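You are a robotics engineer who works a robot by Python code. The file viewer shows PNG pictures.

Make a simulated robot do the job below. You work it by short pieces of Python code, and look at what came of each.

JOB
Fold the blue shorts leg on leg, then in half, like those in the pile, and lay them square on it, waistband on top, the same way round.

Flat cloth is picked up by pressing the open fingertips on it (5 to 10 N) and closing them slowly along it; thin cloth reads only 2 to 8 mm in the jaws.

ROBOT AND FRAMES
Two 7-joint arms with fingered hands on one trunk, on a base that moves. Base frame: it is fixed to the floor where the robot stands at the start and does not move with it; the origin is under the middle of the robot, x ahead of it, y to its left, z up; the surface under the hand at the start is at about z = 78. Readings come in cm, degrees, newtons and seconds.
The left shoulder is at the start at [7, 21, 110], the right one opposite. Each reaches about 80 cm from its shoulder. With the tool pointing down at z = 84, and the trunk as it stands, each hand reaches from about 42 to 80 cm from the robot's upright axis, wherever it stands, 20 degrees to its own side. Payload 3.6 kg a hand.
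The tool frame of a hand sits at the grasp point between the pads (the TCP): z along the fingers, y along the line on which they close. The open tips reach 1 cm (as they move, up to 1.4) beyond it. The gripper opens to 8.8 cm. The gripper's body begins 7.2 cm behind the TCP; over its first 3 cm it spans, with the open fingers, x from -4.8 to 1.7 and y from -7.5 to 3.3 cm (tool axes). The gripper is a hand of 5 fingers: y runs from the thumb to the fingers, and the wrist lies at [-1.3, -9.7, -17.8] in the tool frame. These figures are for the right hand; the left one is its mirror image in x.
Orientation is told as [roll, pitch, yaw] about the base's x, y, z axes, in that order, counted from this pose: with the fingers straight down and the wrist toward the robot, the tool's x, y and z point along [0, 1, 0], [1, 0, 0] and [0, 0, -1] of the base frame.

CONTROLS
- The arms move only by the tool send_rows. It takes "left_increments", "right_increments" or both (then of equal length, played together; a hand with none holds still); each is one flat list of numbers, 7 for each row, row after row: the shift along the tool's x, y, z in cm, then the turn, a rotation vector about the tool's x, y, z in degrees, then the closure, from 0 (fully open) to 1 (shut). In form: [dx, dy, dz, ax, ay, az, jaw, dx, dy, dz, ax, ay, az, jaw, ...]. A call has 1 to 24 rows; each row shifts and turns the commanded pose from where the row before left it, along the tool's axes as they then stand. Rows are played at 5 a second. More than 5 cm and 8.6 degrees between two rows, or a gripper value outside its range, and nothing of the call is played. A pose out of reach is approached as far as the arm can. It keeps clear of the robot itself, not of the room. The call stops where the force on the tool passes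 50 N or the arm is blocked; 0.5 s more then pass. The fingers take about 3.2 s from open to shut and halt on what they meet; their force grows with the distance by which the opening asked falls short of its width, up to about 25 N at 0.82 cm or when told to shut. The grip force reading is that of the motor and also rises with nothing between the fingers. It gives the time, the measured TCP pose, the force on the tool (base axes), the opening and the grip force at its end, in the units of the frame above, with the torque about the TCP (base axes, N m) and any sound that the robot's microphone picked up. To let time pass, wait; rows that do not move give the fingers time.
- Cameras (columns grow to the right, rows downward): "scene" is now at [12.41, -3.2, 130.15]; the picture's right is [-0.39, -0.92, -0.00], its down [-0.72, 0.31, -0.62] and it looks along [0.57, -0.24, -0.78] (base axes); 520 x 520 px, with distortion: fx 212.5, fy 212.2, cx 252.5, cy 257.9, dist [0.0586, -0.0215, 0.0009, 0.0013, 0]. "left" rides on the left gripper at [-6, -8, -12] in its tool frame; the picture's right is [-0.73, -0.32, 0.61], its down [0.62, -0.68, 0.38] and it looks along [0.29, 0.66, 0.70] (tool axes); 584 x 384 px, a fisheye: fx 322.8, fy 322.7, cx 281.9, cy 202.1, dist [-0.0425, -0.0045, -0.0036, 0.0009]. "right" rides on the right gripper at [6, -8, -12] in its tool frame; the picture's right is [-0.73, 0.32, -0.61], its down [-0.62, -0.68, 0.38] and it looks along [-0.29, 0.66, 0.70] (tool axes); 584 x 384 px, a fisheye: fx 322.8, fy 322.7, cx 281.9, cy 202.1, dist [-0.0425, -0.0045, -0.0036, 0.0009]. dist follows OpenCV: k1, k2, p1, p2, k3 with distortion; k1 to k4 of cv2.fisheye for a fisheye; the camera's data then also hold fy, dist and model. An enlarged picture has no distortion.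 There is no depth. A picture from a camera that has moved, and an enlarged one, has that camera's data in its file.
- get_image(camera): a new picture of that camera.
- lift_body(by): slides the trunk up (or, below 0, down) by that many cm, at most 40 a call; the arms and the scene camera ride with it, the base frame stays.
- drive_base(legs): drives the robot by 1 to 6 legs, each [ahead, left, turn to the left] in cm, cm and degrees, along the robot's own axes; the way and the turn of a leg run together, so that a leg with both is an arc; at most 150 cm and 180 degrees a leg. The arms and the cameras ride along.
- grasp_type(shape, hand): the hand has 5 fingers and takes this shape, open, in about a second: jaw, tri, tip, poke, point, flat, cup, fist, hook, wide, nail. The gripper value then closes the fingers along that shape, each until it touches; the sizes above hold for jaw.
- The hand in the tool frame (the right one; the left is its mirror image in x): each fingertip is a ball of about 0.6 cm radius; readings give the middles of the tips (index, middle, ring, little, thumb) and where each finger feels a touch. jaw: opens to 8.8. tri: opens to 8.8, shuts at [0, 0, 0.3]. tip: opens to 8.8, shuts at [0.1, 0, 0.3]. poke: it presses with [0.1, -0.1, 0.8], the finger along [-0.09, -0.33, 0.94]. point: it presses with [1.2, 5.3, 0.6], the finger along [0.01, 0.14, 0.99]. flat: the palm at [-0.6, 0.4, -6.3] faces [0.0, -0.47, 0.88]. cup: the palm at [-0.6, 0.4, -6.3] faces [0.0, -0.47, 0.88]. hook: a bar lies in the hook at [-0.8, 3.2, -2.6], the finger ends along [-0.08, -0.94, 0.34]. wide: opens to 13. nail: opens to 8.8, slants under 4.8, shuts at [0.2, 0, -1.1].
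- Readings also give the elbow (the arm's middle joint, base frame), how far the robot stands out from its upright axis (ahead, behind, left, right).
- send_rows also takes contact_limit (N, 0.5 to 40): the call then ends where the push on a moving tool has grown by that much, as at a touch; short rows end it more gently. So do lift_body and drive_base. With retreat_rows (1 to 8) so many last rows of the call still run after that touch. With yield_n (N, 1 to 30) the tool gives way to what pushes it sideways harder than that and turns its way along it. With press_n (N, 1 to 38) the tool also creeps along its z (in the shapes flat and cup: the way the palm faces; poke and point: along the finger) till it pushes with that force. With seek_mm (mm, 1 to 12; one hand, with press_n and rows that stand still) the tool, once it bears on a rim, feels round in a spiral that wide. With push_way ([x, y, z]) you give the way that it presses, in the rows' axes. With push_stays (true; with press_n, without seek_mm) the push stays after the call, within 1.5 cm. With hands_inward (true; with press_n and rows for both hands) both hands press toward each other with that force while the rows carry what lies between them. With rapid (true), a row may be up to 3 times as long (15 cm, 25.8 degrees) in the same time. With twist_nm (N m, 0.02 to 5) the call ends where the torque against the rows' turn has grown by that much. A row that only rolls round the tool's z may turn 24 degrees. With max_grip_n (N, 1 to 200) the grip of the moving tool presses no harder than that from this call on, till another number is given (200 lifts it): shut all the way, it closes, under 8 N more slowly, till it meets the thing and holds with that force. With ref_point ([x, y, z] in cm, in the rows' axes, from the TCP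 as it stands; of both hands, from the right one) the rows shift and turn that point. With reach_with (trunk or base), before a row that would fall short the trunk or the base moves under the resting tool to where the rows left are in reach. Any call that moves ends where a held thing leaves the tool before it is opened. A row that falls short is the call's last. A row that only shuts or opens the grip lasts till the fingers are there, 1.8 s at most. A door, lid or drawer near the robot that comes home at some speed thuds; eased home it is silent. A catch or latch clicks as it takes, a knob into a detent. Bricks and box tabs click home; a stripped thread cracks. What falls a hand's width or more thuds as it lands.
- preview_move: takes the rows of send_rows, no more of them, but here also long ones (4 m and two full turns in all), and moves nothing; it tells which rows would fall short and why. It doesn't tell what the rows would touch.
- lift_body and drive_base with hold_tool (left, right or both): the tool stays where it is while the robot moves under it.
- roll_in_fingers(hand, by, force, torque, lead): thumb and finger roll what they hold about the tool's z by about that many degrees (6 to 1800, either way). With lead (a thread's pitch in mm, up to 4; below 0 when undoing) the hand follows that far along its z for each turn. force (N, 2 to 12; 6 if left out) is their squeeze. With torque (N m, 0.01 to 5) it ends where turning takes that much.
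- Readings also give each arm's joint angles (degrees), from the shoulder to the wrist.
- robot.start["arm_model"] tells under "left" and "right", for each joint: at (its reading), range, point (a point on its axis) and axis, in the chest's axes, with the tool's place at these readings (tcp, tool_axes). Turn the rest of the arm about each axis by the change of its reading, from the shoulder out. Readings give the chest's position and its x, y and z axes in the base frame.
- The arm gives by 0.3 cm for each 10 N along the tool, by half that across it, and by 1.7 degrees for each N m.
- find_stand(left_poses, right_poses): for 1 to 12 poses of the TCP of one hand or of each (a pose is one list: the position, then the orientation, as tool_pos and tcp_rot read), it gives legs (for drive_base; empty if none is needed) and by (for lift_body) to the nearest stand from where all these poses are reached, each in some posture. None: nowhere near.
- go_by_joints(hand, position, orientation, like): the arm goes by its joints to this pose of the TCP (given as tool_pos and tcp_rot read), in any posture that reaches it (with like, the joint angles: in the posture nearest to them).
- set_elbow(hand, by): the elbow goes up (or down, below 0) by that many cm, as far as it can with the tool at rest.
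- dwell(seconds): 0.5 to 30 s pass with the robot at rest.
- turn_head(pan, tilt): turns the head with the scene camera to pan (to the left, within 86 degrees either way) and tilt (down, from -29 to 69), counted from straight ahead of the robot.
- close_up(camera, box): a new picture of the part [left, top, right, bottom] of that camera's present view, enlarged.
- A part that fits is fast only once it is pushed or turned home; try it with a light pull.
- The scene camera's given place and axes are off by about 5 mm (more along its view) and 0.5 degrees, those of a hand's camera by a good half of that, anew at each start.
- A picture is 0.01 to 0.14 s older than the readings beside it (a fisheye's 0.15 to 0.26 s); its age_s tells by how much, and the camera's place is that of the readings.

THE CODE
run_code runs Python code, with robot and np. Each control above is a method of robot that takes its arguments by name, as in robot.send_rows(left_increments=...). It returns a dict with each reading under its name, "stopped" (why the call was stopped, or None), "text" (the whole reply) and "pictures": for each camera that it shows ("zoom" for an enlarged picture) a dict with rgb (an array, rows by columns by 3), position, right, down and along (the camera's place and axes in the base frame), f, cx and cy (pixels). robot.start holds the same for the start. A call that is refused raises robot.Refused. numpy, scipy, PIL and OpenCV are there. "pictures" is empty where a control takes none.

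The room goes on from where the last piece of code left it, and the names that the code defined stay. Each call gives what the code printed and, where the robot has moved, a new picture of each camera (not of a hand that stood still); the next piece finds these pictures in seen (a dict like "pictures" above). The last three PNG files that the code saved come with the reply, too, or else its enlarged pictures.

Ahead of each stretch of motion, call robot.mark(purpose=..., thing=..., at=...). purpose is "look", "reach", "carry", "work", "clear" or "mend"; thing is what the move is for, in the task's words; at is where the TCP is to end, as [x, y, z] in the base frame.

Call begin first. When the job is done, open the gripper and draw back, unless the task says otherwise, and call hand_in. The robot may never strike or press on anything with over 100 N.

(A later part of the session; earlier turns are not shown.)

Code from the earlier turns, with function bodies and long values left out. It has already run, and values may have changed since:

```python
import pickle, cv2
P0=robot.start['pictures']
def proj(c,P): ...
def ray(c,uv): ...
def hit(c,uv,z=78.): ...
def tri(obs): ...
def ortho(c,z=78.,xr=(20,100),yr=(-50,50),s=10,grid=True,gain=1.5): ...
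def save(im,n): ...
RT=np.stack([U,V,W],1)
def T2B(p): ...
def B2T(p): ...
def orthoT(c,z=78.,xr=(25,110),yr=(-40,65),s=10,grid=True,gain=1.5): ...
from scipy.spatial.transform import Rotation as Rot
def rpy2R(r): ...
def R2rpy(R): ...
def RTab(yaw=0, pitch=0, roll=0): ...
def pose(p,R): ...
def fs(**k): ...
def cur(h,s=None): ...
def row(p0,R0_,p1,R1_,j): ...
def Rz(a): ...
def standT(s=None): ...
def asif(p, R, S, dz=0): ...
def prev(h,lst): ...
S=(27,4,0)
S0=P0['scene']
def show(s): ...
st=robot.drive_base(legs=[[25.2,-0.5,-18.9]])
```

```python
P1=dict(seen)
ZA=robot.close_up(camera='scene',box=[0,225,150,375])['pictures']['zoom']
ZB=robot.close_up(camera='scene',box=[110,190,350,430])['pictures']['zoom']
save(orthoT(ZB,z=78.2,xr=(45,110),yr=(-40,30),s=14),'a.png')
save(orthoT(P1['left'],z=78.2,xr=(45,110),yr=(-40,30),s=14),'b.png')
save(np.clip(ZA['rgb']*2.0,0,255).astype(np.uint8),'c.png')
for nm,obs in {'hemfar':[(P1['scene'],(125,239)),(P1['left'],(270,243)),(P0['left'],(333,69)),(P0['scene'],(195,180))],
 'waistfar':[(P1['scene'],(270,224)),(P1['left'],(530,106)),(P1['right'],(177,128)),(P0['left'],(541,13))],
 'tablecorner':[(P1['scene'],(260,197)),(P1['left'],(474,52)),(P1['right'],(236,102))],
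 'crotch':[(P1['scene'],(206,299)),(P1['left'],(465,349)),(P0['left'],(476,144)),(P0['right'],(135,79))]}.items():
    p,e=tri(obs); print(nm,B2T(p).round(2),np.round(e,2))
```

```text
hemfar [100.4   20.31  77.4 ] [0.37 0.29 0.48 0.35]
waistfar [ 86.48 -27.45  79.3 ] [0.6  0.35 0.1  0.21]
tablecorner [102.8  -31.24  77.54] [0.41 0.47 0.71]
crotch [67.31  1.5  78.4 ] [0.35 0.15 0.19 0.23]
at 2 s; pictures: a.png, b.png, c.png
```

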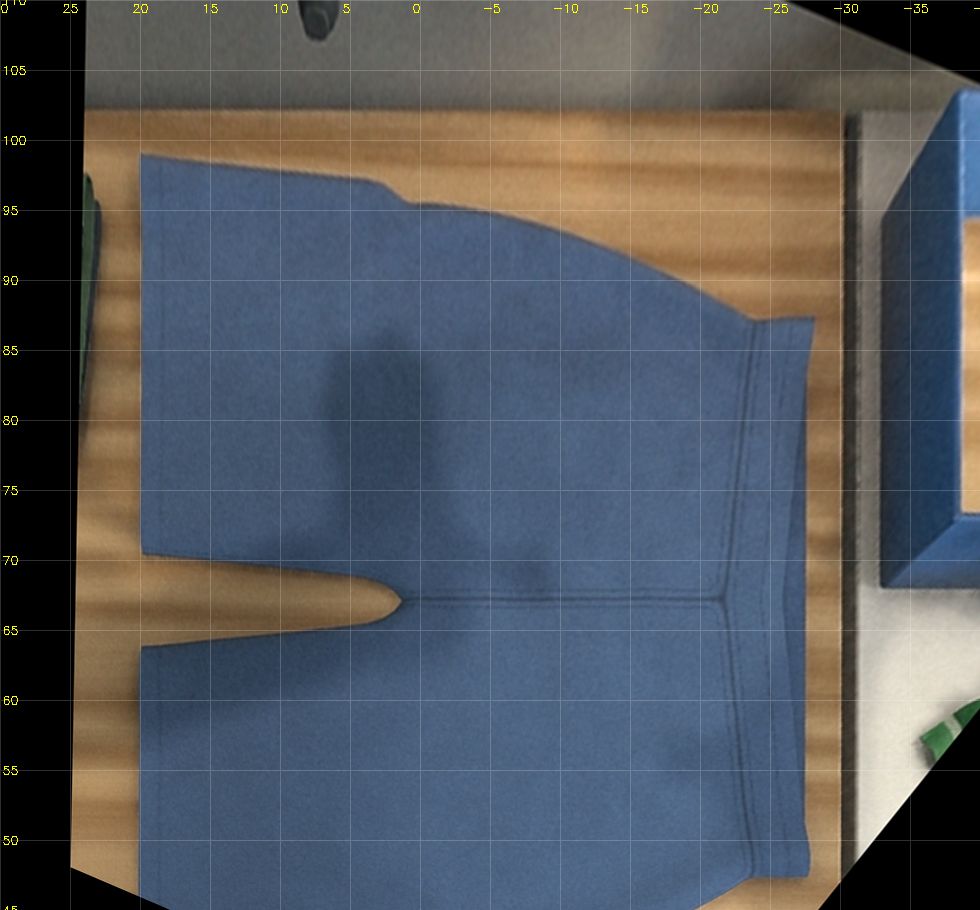

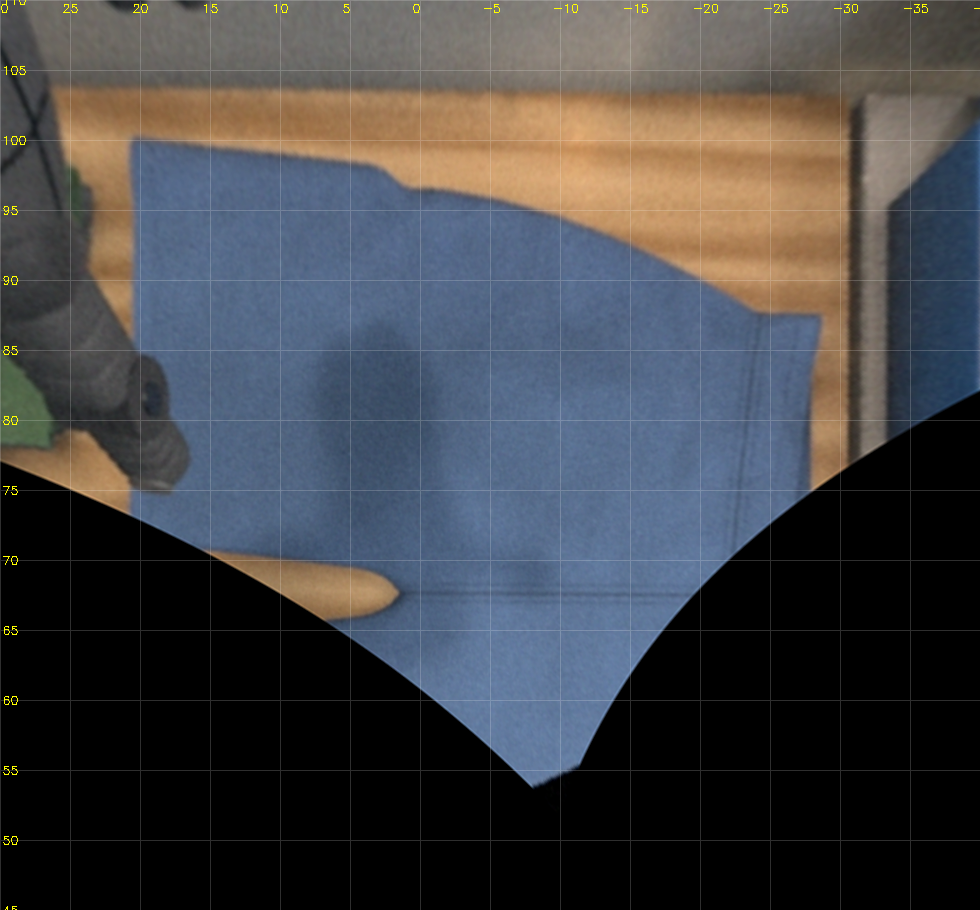

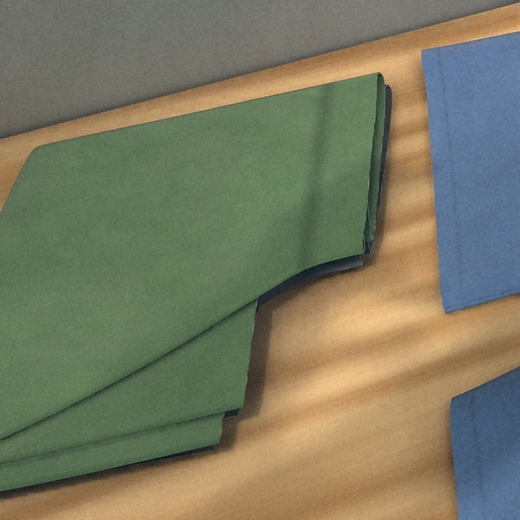

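```python
from scipy.spatial.transform import Slerp
def bez(ctrl,t):
    c=np.array(ctrl,float)
    while len(c)>1: c=c[:-1]*(1-t)+c[1:]*t
    return c[0]
def ease(n,a=0.6):
    t=np.arange(1,n+1)/n
    return (1-a)*t+a*(0.5-0.5*np.cos(np.pi*t))
JAW={'left':0.,'right':0.}
def rows_from(h,poses):
    p,R=cur(h); out=[]
    for q,R1,j in poses:
        q=T2B(q); out+=row(p,R,q,R1,float(j)); p,R=q,R1
    return [float(a) for a in out]
def curve(h,ctrl,R1,j1,n,a=0.6):
    p,R=cur(h); R1=R if R1 is None else R1
    sl=Slerp([0,1],Rot.from_matrix([R,R1])); j0=JAW[h]; j1=j0 if j1 is None else j1
    return [(bez([B2T(p)]+list(ctrl),t),sl(min(t,1)).as_matrix(),j0+(j1-j0)*t) for t in ease(n,a)]
def go(L=None,R=None,dry=False,**k):
    global st
    a={}
    if L: a['left_increments']=rows_from('left',L)
    if R: a['right_increments']=rows_from('right',R)
    pv=robot.preview_move(**a)['text']
    if dry or 'fall short' in pv:
        print('PREVIEW',pv[:700]); return None
    st=robot.send_rows(**a,**k)
    if L: JAW['left']=L[-1][2]
    if R: JAW['right']=R[-1][2]
    show(st); return st
def tips(s=None):
    s=s or st
    for h in('left','right'):
        p,R=cur(h,s); print(h,'tips tool',s[h+'_fingertips'],'\n   T',B2T(p+np.array(s[h+'_fingertips'])@R.T).round(2).tolist(),{k:v for k,v in s.items() if k.startswith(h) and 'touch' in k})
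robot.mark(purpose='reach',thing='far corners of the blue shorts',at=[float(a) for a in T2B([96,16.5,79])])
go(L=curve('left',[[92,15,100],[96,16.5,82]],RTab(),0.42,14),R=curve('right',[[80,-24,100],[84.5,-24.8,82]],RTab(),0.42,14))
tips()
```

```text
t 6.5 stopped None stand [24.9  3.8 -0.1] chest z 109.99
left T [95.87 16.55 82.07] rpyT [-0.2  0.1 -0. ] F [0.1, 0.6, 0.4] open 5.1 grip 0.1 elbowT [ 62.2  31.3 110.9] q [94.8, 17.4, -123.2, 58.4, 79.0, -39.1, 56.2]
right T [ 84.34 -24.69  82.19] rpyT [-0.1  0.   0.2] F [0.2, -0.3, 0.3] open 5.17 grip 0.1 elbowT [ 54.3 -36.7 118.6] q [-63.0, 138.7, 29.5, 96.1, 59.2, -26.3, 78.3]
left tips tool [[-0.49, 3.21, 0.28], [0.88, 3.15, 0.25], [2.31, 3.19, -0.03], [3.63, 3.32, -1.11], [0.02, -3.16, 0.22]] 
   T [[99.08, 16.06, 81.79], [99.02, 17.43, 81.81], [99.06, 18.86, 82.09], [99.19, 20.18, 83.16], [92.71, 16.57, 81.86]] {}
right tips tool [[0.51, 3.25, 0.4], [-0.9, 3.21, 0.35], [-2.31, 3.22, 0.01], [-3.62, 3.38, -1.03], [0.02, -3.17, 0.26]] 
   T [[87.58, -24.17, 81.79], [87.55, -25.58, 81.84], [87.56, -26.99, 82.18], [87.73, -28.3, 83.23], [81.17, -24.68, 81.93]] {}
at 6 s; pictures: scene, right, left
```

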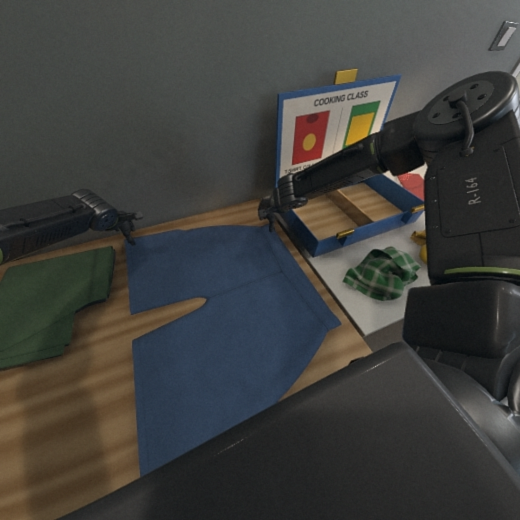

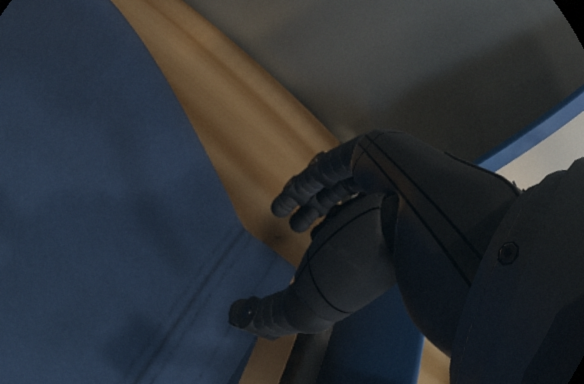

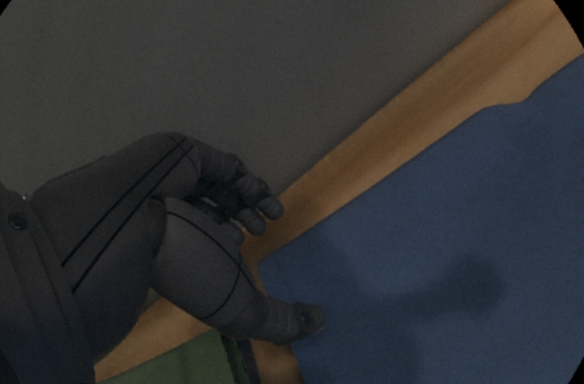

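```python
def marktips(im,h,xr,yr,s):
    p,R=cur(h)
    for q in B2T(p+np.array(st[h+'_fingertips'])@R.T):
        cv2.circle(im,(int((yr[1]-q[1])*s),int((xr[1]-q[0])*s)),int(0.6*s),(255,0,0),1)
    return im
P2=dict(seen)
a=marktips(orthoT(seen['left'],z=78.4,xr=(82,106),yr=(0,26),s=25,gain=2.2),'left',(82,106),(0,26),25)
b=marktips(orthoT(seen['right'],z=78.4,xr=(74,98),yr=(-34,-8),s=25,gain=2.2),'right',(74,98),(-34,-8),25)
save(np.hstack([a,b]),'a.png')
for nm,obs in {'hemfar':[(P1['left'],(270,243)),(P0['left'],(333,69)),(P2['left'],(258,261))],
   'band':[(P2['right'],(245,226)),(P1['right'],(161,113))]}.items():
    p,e=tri(obs); print(nm,B2T(p).round(2),np.round(e,2))
```

```text
hemfar [99.66 20.16 78.6 ] [0.16 0.08 0.22]
band [ 87.87 -23.89  78.07] [0.02 0.02]
at 6 s; pictures: a.png
```

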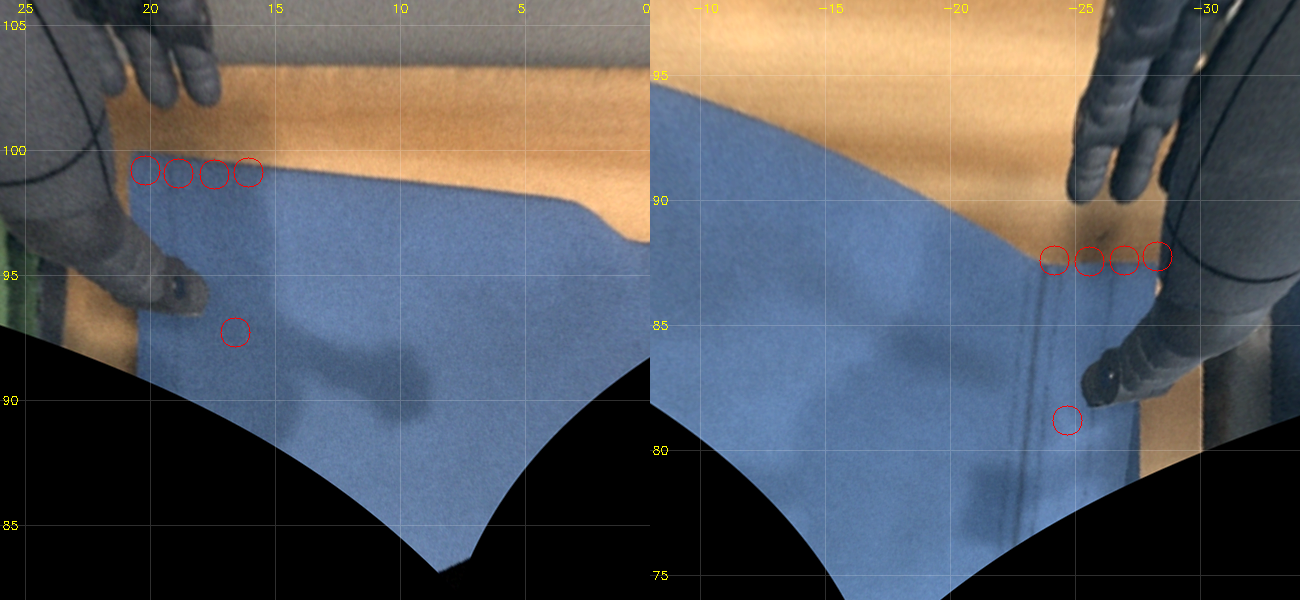

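```python
go(L=curve('left',[[95.8,16.5,79.7]],RTab(),None,4),R=curve('right',[[83.8,-24.7,79.8]],RTab(),None,4),contact_limit=4)
j=JAW['left']
st=robot.send_rows(left_increments=[0,0,0,0,0,0,j]*6,right_increments=[0,0,0,0,0,0,j]*6,press_n=7)
show(st);tips();print(st['text'][:300])
```

```text
t 8.1 stopped None stand [24.9  3.8 -0.1] chest z 110.05
left T [95.86 16.56 79.78] rpyT [ 0.1 -0.2 -0.1] F [0.6, 0.2, 0.1] open 5.1 grip 0.0 elbowT [ 62.2  31.1 109.1] q [91.0, 17.1, -121.2, 56.6, 74.8, -38.4, 57.3]
right T [ 83.83 -24.71  79.79] rpyT [-0.1  0.1 -0.3] F [-0.1, -0.3, 0.6] open 5.17 grip 0.0 elbowT [ 54.9 -36.6 117.4] q [-66.4, 139.1, 29.3, 95.7, 52.1, -25.9, 85.4]
t 10.0 stopped None stand [24.9  3.8 -0.1] chest z 110.06
left T [95.83 16.51 79.06] rpyT [ 0.  0. -0.] F [0.7, -0.2, 9.4] open 5.25 grip 0.1 elbowT [ 62.3  30.7 108.4] q [89.6, 16.4, -120.7, 54.6, 75.1, -38.1, 56.3]
right T [ 83.79 -24.67  79.13] rpyT [ 0.   0.2 -0.2] F [1.0, -0.3, 5.9] open 4.99 grip 0.1 elbowT [ 55.4 -36.  117.3] q [-67.0, 140.6, 27.9, 94.7, 50.7, -24.4, 88.0]
left tips tool [[-0.49, 3.21, 0.28], [0.87, 3.16, 0.31], [2.31, 3.19, -0.03], [3.63, 3.32, -1.11], [-0.01, -3.1, 0.29]] 
   T [[99.04, 16.02, 78.78], [98.99, 17.38, 78.75], [99.02, 18.82, 79.09], [99.15, 20.14, 80.17], [92.73, 16.5, 78.77]] {}
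right tips tool [[0.53, 3.08, 0.32], [-0.92, 3.09, 0.43], [-2.31, 3.22, 0.01], [-3.62, 3.38, -1.03], [0.01, -3.19, 0.22]] 
   T [[86.87, -24.15, 78.8], [86.88, -25.6, 78.69], [87.0, -26.99, 79.11], [87.16, -28.3, 80.15], [80.6, -24.65, 78.92]] {}
t: 10.0
left_tool_pos: [96.04, -15.25, 79.06]
left_tcp_rot: [0.0, 0.0, -18.8]
left_contact_force: [0.7, -0.2, 9.4]
left_mean force: [0.45, 0.26, 4.72]
left_ft_torque: [0.07, 0.3, -0.01]
left_opening: 5.25
left_grasp_force: 0.1
left_shape: jaw
left_fingertips: [[-0.49, 3.21, 0.28], [0.87, 3.16, 0.31]
at 10 s; pictures: scene, right, left
```

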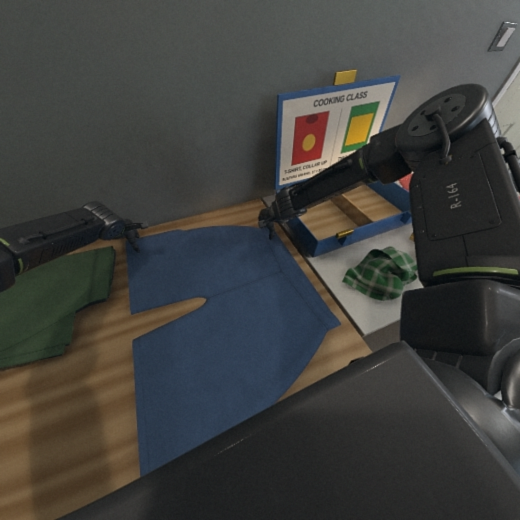

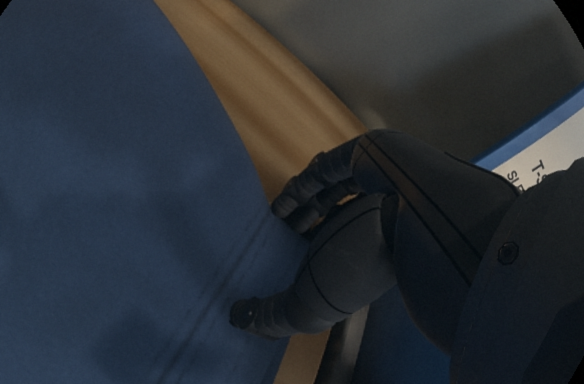

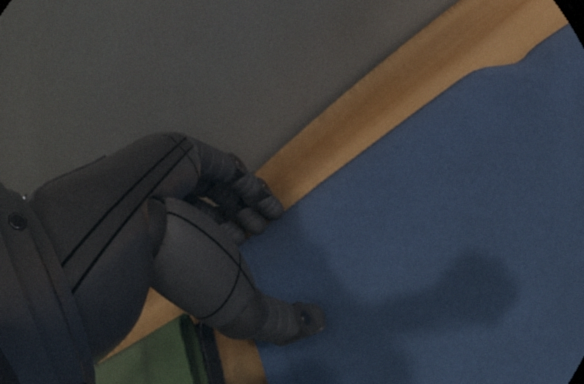

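```python
robot.mark(purpose='work',thing='pinch the far corners of the blue shorts',at=[float(a) for a in T2B([93.6,16.5,79])])
n=12; rows=[]
for i in range(n): rows+=[0,-2.2/n,0,0,0,0,0.42+(1-0.42)*(i+1)/n]
rows+=[0,0,0,0,0,0,1]*2
st=robot.send_rows(left_increments=rows,right_increments=rows,press_n=7)
JAW.update(left=1.,right=1.)
show(st);tips();print(st['text'])
```

```text
t 13.4 stopped None stand [24.9  3.8 -0.1] chest z 110.06
left T [93.66 16.46 79.01] rpyT [-0.1 -0.6 -0.1] F [0.9, -1.6, 7.6] open 0.86 grip 24.9 elbowT [ 61.9  32.7 109.5] q [91.9, 20.1, -122.3, 64.7, 67.5, -38.8, 66.1]
right T [ 81.63 -24.7   79.03] rpyT [ 0.  -0.4 -0.3] F [1.0, -1.7, 7.8] open 0.99 grip 25.6 elbowT [ 54.1 -37.8 116.9] q [-66.6, 136.2, 29.3, 100.5, 43.9, -28.3, 91.5]
left tips tool [[-0.52, 1.29, 0.36], [1.0, 0.86, 0.17], [2.29, 0.68, 0.08], [3.54, 0.75, -1.19], [-0.13, 0.21, -0.22]] 
   T [[94.95, 15.94, 78.66], [94.53, 17.46, 78.85], [94.35, 18.75, 78.93], [94.41, 20.0, 80.2], [93.87, 16.33, 79.23]] {}
right tips tool [[1.11, 1.18, 0.3], [-0.88, 1.17, 0.29], [-2.27, 0.64, 0.07], [-3.52, 0.84, -1.04], [0.3, -0.08, -0.13]] 
   T [[82.81, -23.6, 78.74], [82.79, -25.59, 78.75], [82.25, -26.98, 78.96], [82.44, -28.23, 80.08], [81.55, -24.4, 79.16]] {}
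t: 13.4
left_tool_pos: [93.97, -14.6, 79.01]
left_tcp_rot: [-0.1, -0.6, -18.9]
left_contact_force: [0.9, -1.6, 7.6]
left_mean force: [1.49, -0.01, 7.76]
left_ft_torque: [-0.1, 0.0, -0.09]
left_opening: 0.86
left_grasp_force: 24.9
left_shape: jaw
left_fingertips: [[-0.52, 1.29, 0.36], [1.0, 0.86, 0.17], [2.29, 0.68, 0.08], [3.54, 0.75, -1.19], [-0.13, 0.21, -0.22]]
left_joint angles: [91.9, 20.1, -122.3, 64.7, 67.5, -38.8, 66.1]
left_elbow: [69.1, 11.0, 109.5]
right_tool_pos: [69.31, -49.69, 79.03]
right_tcp_rot: [0.0, -0.4, -19.1]
right_contact_force: [1.0, -1.7, 7.8]
right_mean force: [1.32, -1.19, 7.46]
right_ft_torque: [-0.02, -0.09, -0.05]
right_opening: 0.99
right_grasp_force: 25.6
right_shape: jaw
right_fingertips: [[1.11, 1.18, 0.3], [-0.88, 1.17, 0.29], [-2.27, 0.64, 0.07], [-3.52, 0.84, -1.04], [0.3, -0.08, -0.13]]
right_joint angles: [-66.6, 136.2, 29.3, 100.5, 43.9, -28.3, 91.5]
right_elbow: [39.0, -53.2, 116.9]
left joints allow a turn about the tool's z of: [20.0, -60.0]
right joints allow a turn about the tool's z of: [30.0, -50.0]
trunk travel left (down, up): [-63.6, 30.4]
robot x, y, heading: [24.78, -4.41, -18.9]
stands out: [73.0, 27.0, 37.0, 49.0]
chest position: [24.99, -4.76, 110.06]
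chest axes: [[0.9449, -0.3273, -0.0014], [0.3273, 0.9449, 0.0006], [0.0012, -0.001, 1.0]]
head pan, tilt: [-22.9, 51.6]
at 14 s; pictures: scene, right, left
```

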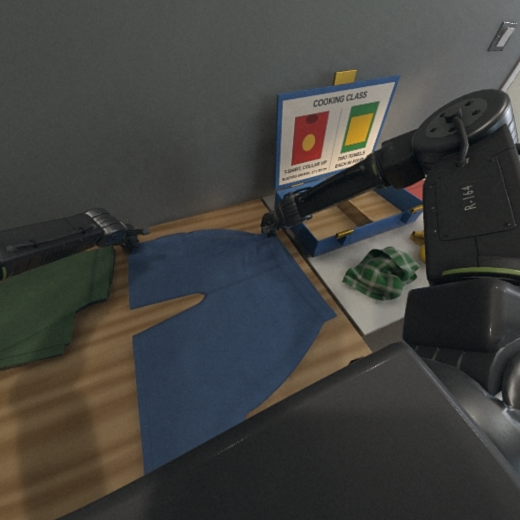

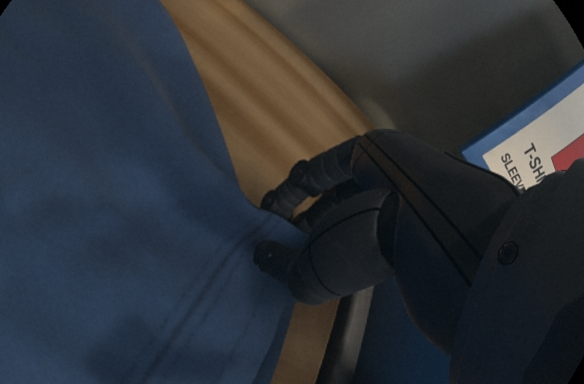

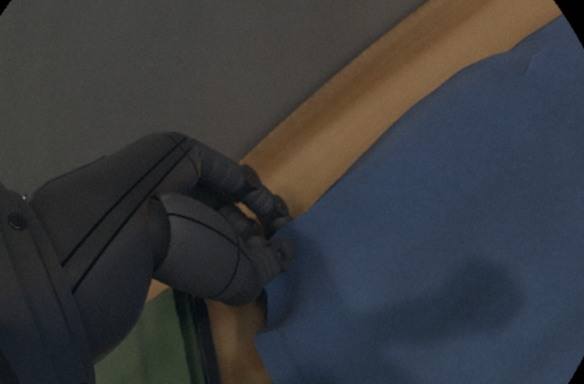

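```python
def br(c,g=2.2): return np.clip(c['rgb']*g,0,255).astype(np.uint8)
def cu(cam,box): return robot.close_up(camera=cam,box=box)['pictures']['zoom']
a=cu('left',[200,160,360,320]); b=cu('right',[190,150,350,310])
save(np.hstack([br(a,2.8),br(b,2.8)]),'a.png')
c=cu('scene',[90,200,370,480])
save(orthoT(c,z=78.2,xr=(30,105),yr=(-40,30),s=13),'b.png')
save(br(c,1.8),'c.png')
```

```text
at 14 s; pictures: a.png, b.png, c.png
```

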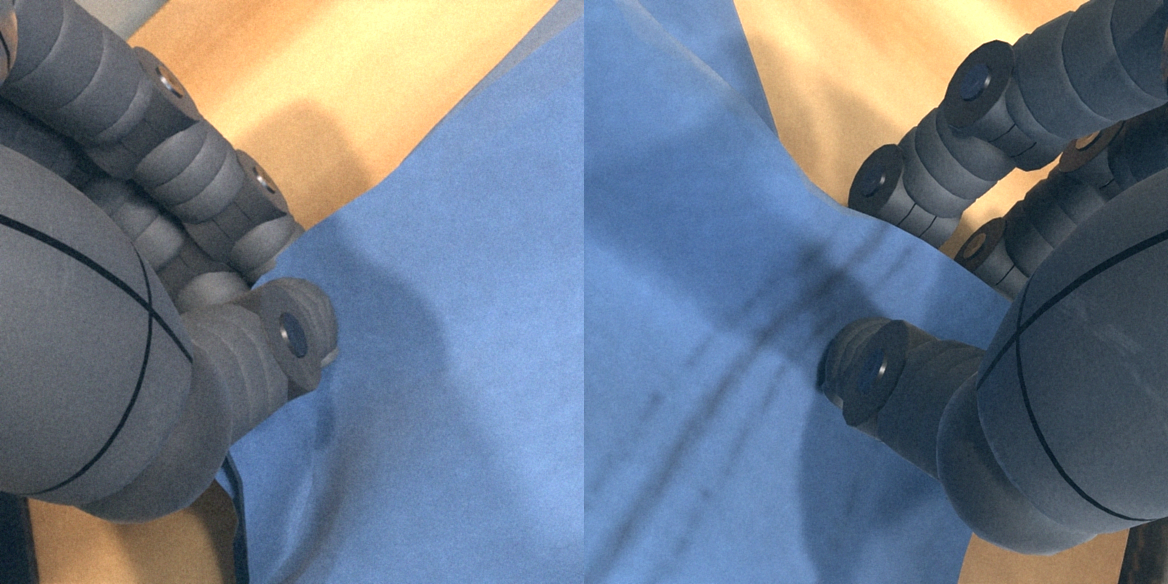

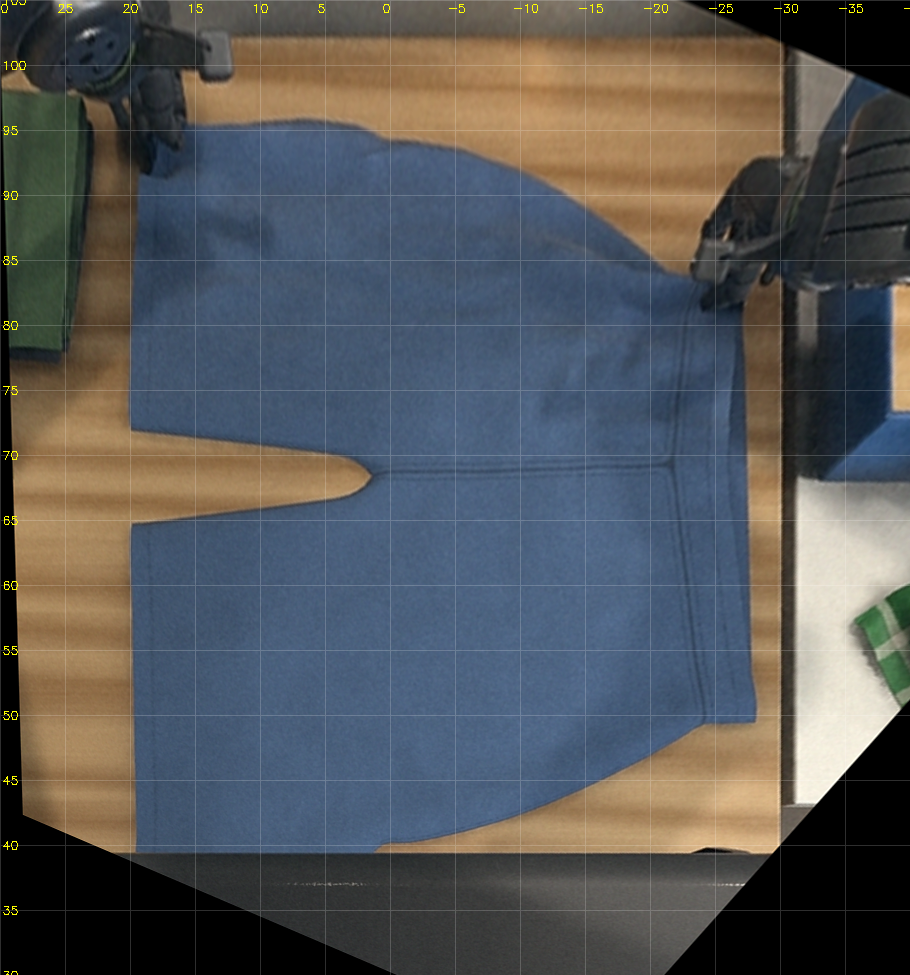

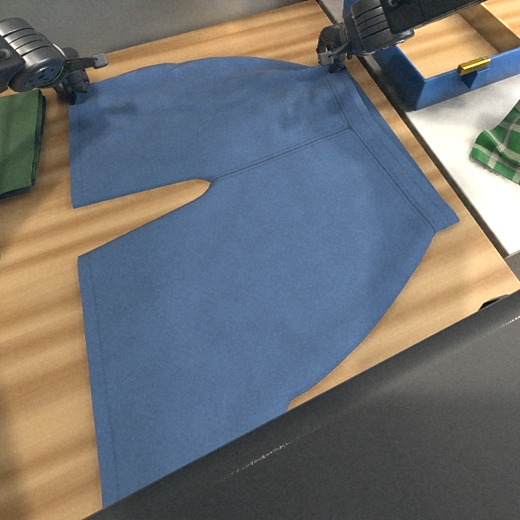

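```python
robot.mark(purpose='work',thing='fold the blue shorts leg on leg',at=[float(a) for a in T2B([43,16.5,81])])
go(L=curve('left',[[91.5,16.4,89],[81,16.2,97]],RTab(),1,12),R=curve('right',[[80,-24.7,88],[70.5,-24.6,89.5]],RTab(),1,12))
tips()
```

```text
t 16.8 stopped None stand [24.9  3.8 -0.1] chest z 110.04
left T [81.16 16.24 96.66] rpyT [ 0.3  0.1 -0.1] F [-0.3, -0.1, -0.9] open 0.26 grip 24.9 elbowT [ 55.5  41.3 121.4] q [119.0, 37.7, -118.4, 107.8, 71.8, -61.2, 76.5]
right T [ 70.64 -24.51  89.22] rpyT [0.3 0.2 0.2] F [1.1, 1.1, -0.5] open 0.36 grip 24.8 elbowT [ 43.3 -42.6 123.7] q [-31.1, 124.0, 12.3, 131.0, 51.9, -39.0, 84.3]
left tips tool [[-0.69, 1.13, 0.4], [1.06, 0.93, 0.41], [2.29, 0.3, 0.04], [3.55, 0.54, -1.04], [0.02, 0.57, -0.3]] 
   T [[82.28, 15.55, 96.25], [82.09, 17.3, 96.25], [81.46, 18.53, 96.63], [81.7, 19.78, 97.72], [81.73, 16.26, 96.96]] {}
right tips tool [[0.68, 1.16, 0.42], [-1.07, 1.05, 0.43], [-2.28, 0.4, 0.16], [-3.66, 0.46, -1.01], [-0.07, -0.02, -0.11]] 
   T [[71.79, -23.83, 88.8], [71.69, -25.58, 88.78], [71.05, -26.79, 89.05], [71.11, -28.18, 90.21], [70.62, -24.58, 89.33]] {}
at 17 s; pictures: scene, right, left
```

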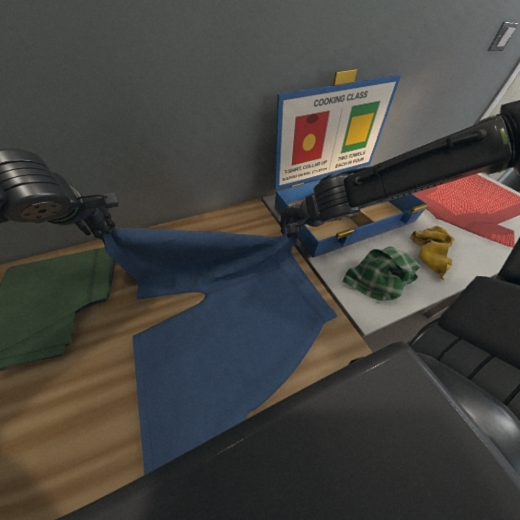

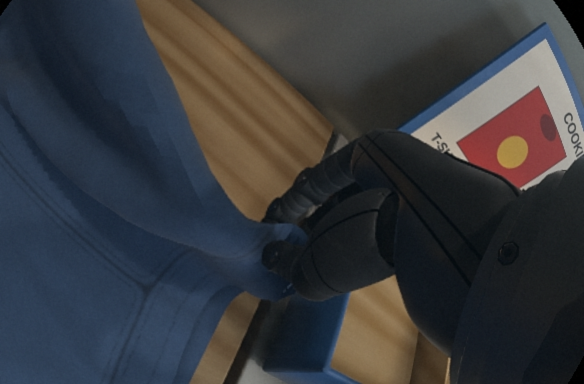

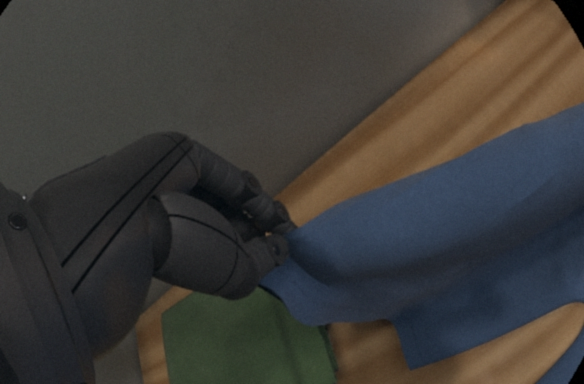

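```python
c=cu('scene',[85,160,325,400])
save(br(c,2.0),'c.png')
a=cu('left',[220,140,460,380]); b=cu('right',[100,110,340,350])
save(np.hstack([br(a,2.5),br(b,2.5)]),'a.png')
```

```text
at 17 s; pictures: c.png, a.png
```

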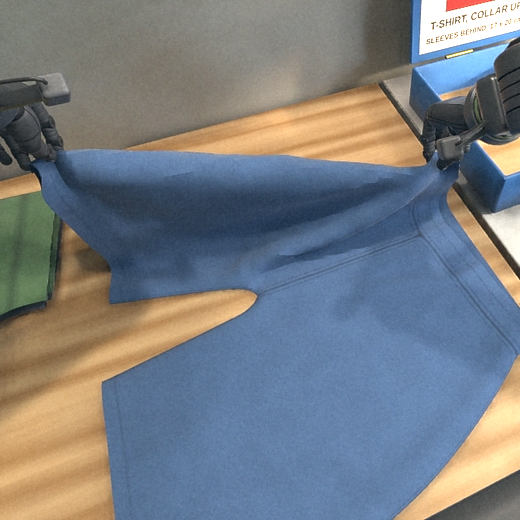

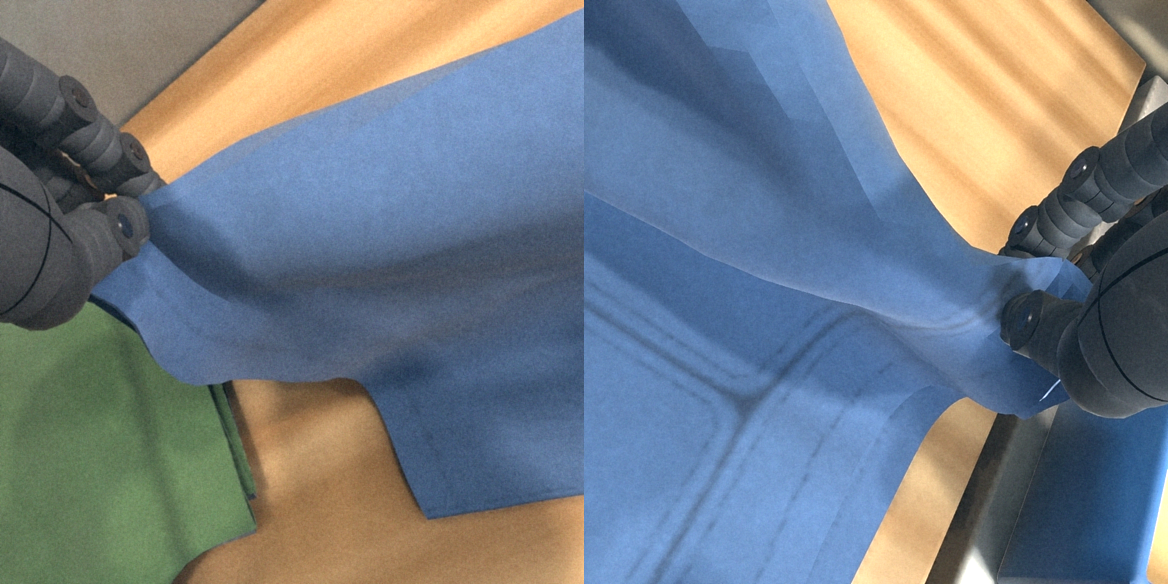

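```python
st=robot.drive_base(legs=[[-22,0,0]],hold_tool='right'); show(st)
if st['stopped'] is None:
    st=robot.drive_base(legs=[[-7,0,0]]); show(st)
```

```text
t 21.9 stopped None stand [ 2.7  3.9 -0.3] chest z 109.96
left T [58.94 16.3  96.63] rpyT [ 0.3  0.1 -0.1] F [-0.6, -2.9, -1.0] open 0.26 grip 24.8 elbowT [ 33.3  41.3 121.4] q [119.2, 37.7, -118.3, 108.0, 71.8, -61.4, 76.7]
right T [ 70.45 -24.54  89.22] rpyT [0.3 0.3 0.3] F [0.0, 2.6, 0.1] open 0.36 grip 25.1 elbowT [ 34.6 -32.9 119.2] q [-64.7, 146.6, 36.3, 73.1, 101.0, -29.5, 37.8]
t 23.6 stopped None stand [-4.7  3.7 -0.1] chest z 109.95
left T [51.94 16.33 96.57] rpyT [ 0.3  0.2 -0.1] F [0.3, -1.8, -0.9] open 0.26 grip 24.9 elbowT [ 26.2  41.3 121.4] q [119.2, 37.7, -118.3, 108.0, 71.9, -61.4, 76.7]
right T [ 63.44 -24.48  89.13] rpyT [0.3 0.3 0.3] F [-0.3, 2.1, 0.7] open 0.36 grip 25.2 elbowT [ 27.7 -32.8 119.2] q [-64.7, 146.7, 36.2, 73.1, 100.9, -29.4, 38.0]
at 24 s; pictures: scene, right, left
```

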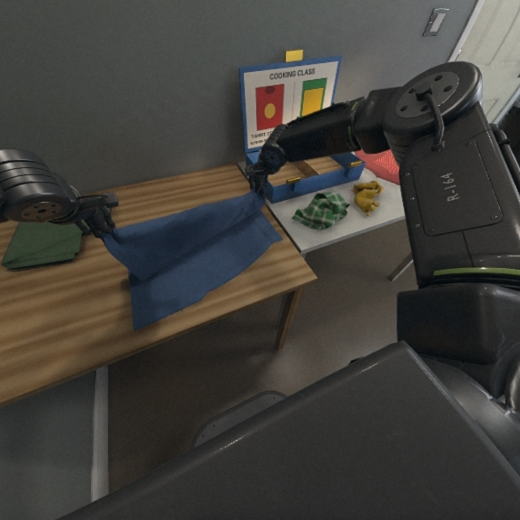

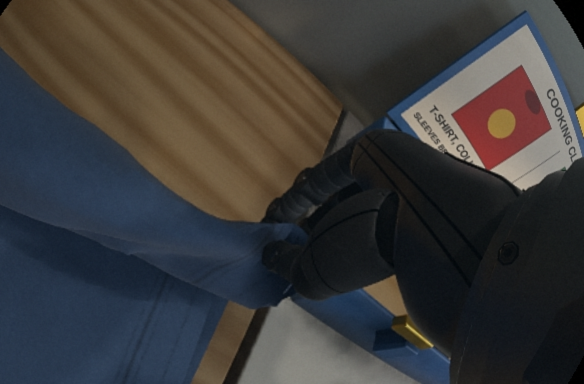

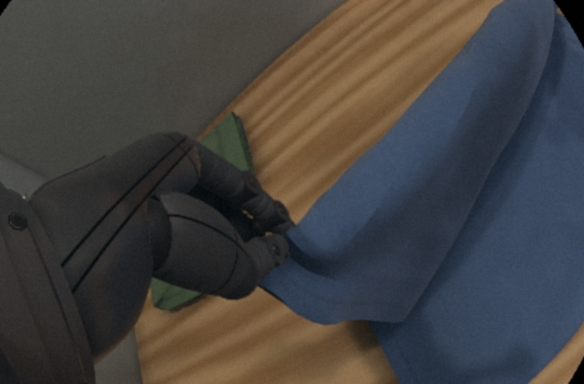

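```python
c=cu('scene',[90,150,310,370])
save(br(c,2.2),'c.png')
save(orthoT(c,z=78.2,xr=(28,100),yr=(-40,35),s=12,gain=2),'b.png')
save(np.hstack([br(seen['left'],2.5),br(seen['right'],2.5)]),'a.png')
```

```text
at 25 s; pictures: c.png, b.png, a.png
```

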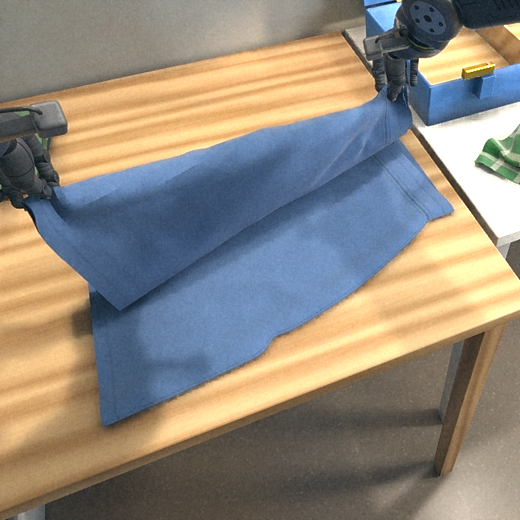

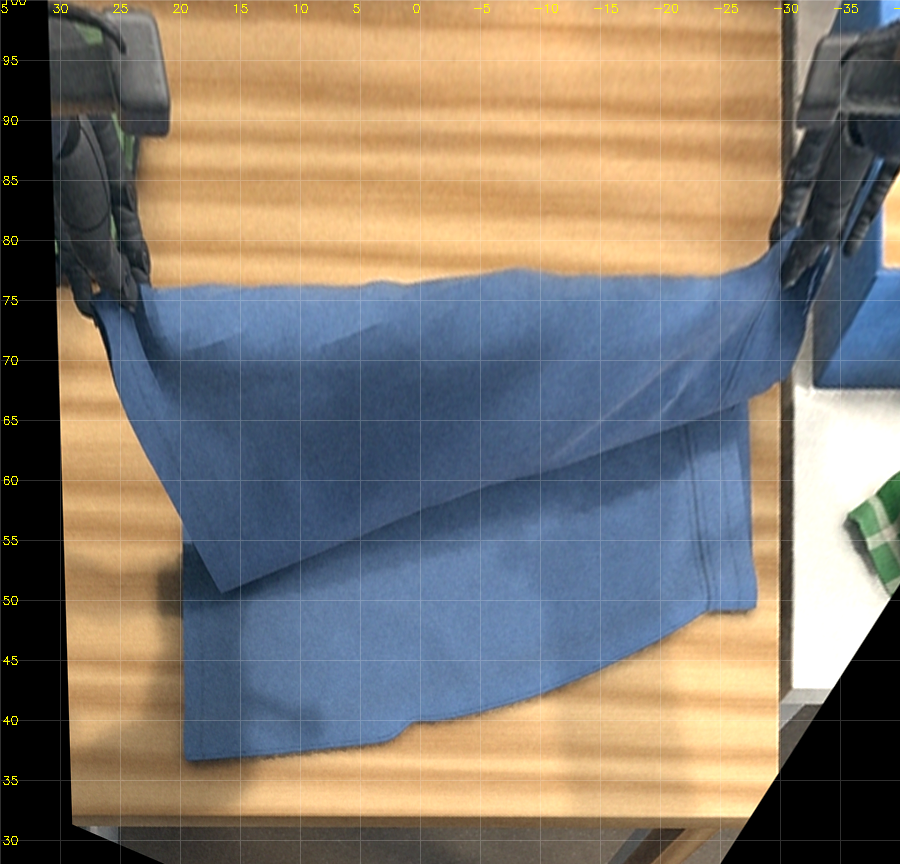

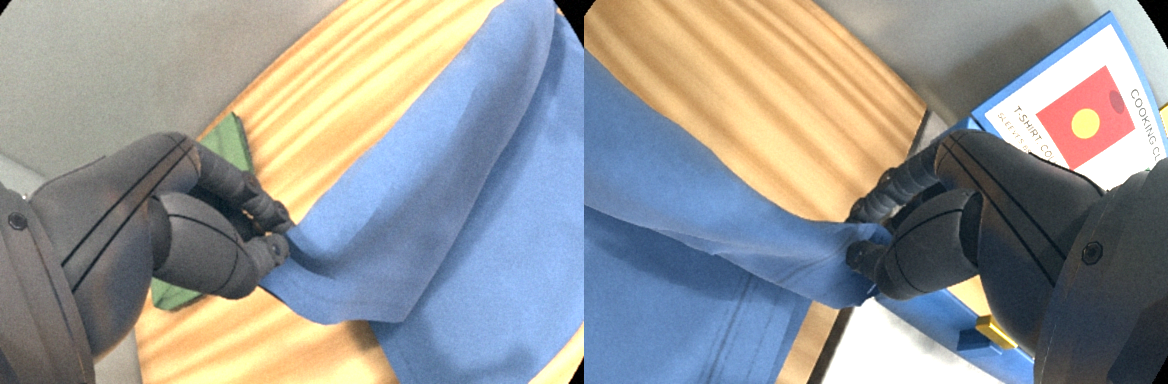

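```python
p,e=tri([(c,(120,310)),(seen['left'],(405,320))]);print(B2T(p),e)
a=cu('left',[240,180,440,380]); b=cu('scene',[90,205,190,305])
save(np.hstack([br(a,2.8),cv2.resize(br(b,2.8),(584,584))]),'a.png')
a=cu('right',[130,170,330,370]); b=cu('scene',[200,160,300,260])
save(np.hstack([br(a,2.8),cv2.resize(br(b,2.8),(584,584))]),'b.png')
```

```text
[50.40173143 16.63987283 78.47228187] [0.19483268431415637, 0.19483268431416326]
at 25 s; pictures: a.png, b.png
```

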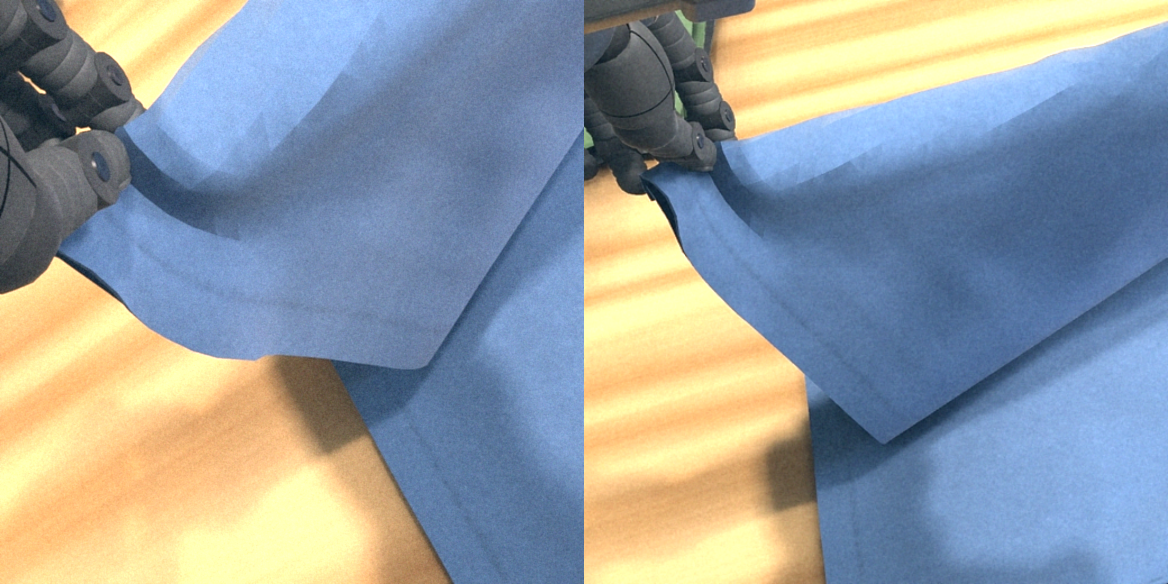

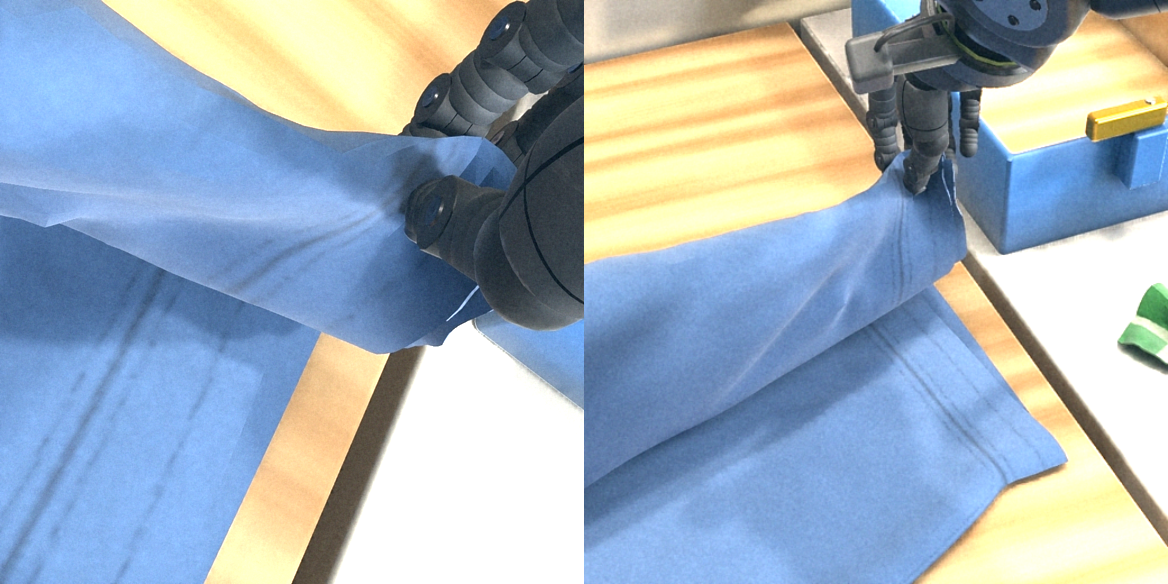

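```python
robot.mark(purpose='mend',thing='inner hem corner of the blue shorts',at=[float(a) for a in T2B([66.5,15.8,103.5])])
go(L=curve('left',[[58,16,103],[66.5,15.8,103.5]],RTab(),1,10),R=curve('right',[[67.5,-24.5,91]],RTab(),1,10))
c=cu('scene',[90,140,310,360])
save(br(c,2.2),'c.png')
```

```text
PREVIEW right hand would fall short: row 3, 4, 5, 6, 7, 8, 10 (row 3: joint 1, 2 at its end (1 is at the shoulder); short by 0.4 cm and 0.0 degrees; another posture of the arm reaches the last pose; with reach_with the robot looks for a place from which the rows are in reach)
left fingertips at the last pose, as now bent (base frame): [[68.8, -7.5, 103.2], [69.3, -5.8, 103.2], [69.0, -4.4, 103.6], [69.6, -3.2, 104.7], [68.6, -6.7, 103.9]]
right fingertips at the last pose, as now bent (base frame): [[57.2, -44.6, 90.7], [56.6, -46.3, 90.7], [55.5, -47.2, 91.0], [55.2, -48.5, 92.1], [55.9, -45.0, 91.2]]
at 25 s; pictures: scene, c.png
```

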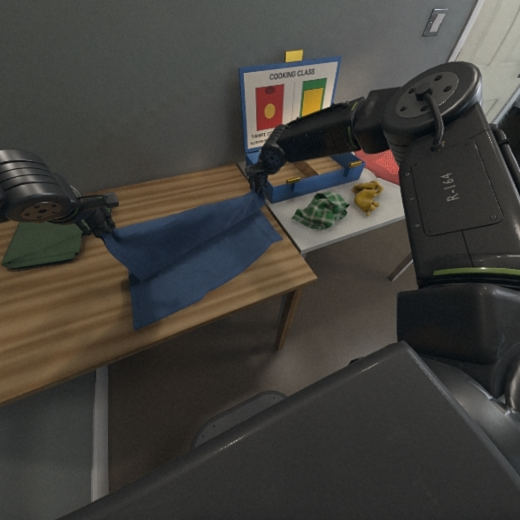

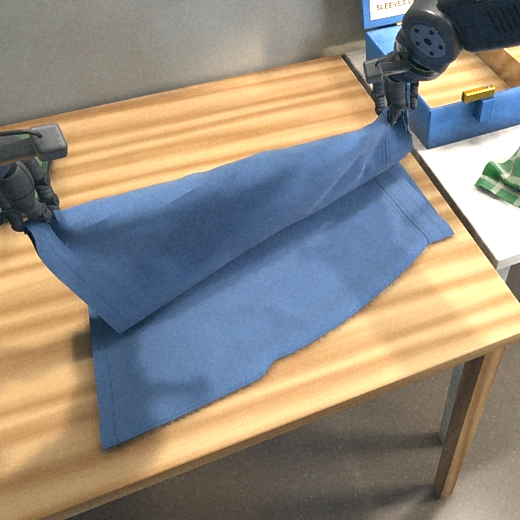

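```python
go(L=curve('left',[[58,15.6,102],[66.5,15.5,103]],RTab(),1,10))
c=cu('scene',[90,130,310,350])
save(br(c,2.2),'c.png')
```

```text
t 27.2 stopped None stand [-4.7  3.7 -0.1] chest z 109.97
left T [ 66.38  15.49 103.03] rpyT [ 0.1  0.1 -0.1] F [-0.8, 0.0, -0.5] open 0.26 grip 25.0 elbowT [ 31.2  31.9 119.7] q [110.9, 18.9, -109.3, 58.2, 89.0, -61.3, 42.4]
right T [ 63.37 -24.49  89.16] rpyT [0.3 0.2 0.2] F [0.3, 0.6, 0.0] open 0.36 grip 25.1 elbowT [ 27.6 -32.9 119.3] q [-64.6, 146.7, 36.0, 73.3, 100.7, -29.3, 38.3]
at 28 s; pictures: scene, left, c.png
```

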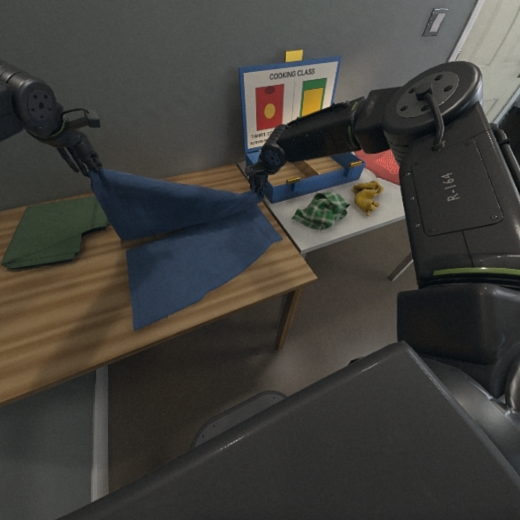

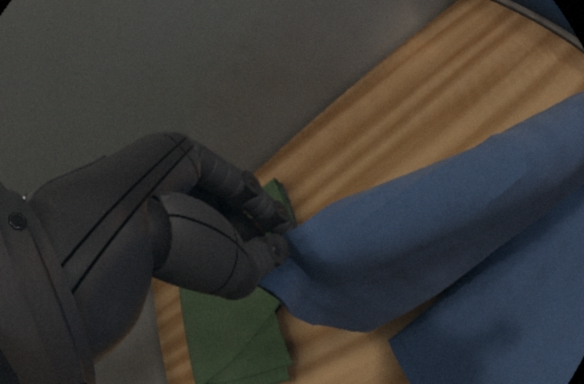

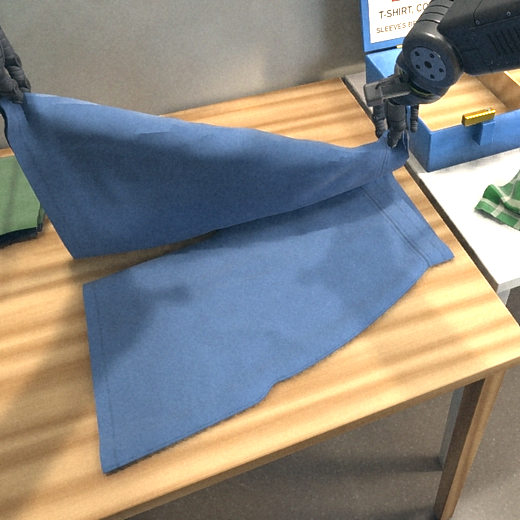

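```python
p,e=tri([(c,(75,258)),(seen['left'],(368,331))]);print(B2T(p),e)
print([B2T(hit(c,(75,258),z)).round(1) for z in (78.5,80,82)])
print('lower inner',B2T(hit(c,(83,284),78.3)).round(1),'lower outer',B2T(hit(c,(104,473),78.3)).round(1),'waist',B2T(hit(c,(454,258),78.3)).round(1),'crotch',B2T(hit(c,(213,231),78.3)).round(1))
a=cu('left',[240,180,440,380]); b=cu('scene',[75,150,185,260])
save(np.hstack([br(a,2.8),cv2.resize(br(b,2.8),(584,584))]),'a.png')
```

```text
[67.10130363 20.42325651 80.66676775] [0.6995250197446958, 0.6995250197446996]
[array([69.4, 20.5, 78.5]), array([67.7, 19.9, 80. ]), array([65.3, 19.2, 82. ])]
lower inner [64.2 19.9 78.3] lower outer [36.6 19.4 78.3] waist [ 49.  -27.7  78.3] crotch [67.5  1.9 78.3]
at 29 s; pictures: a.png
```

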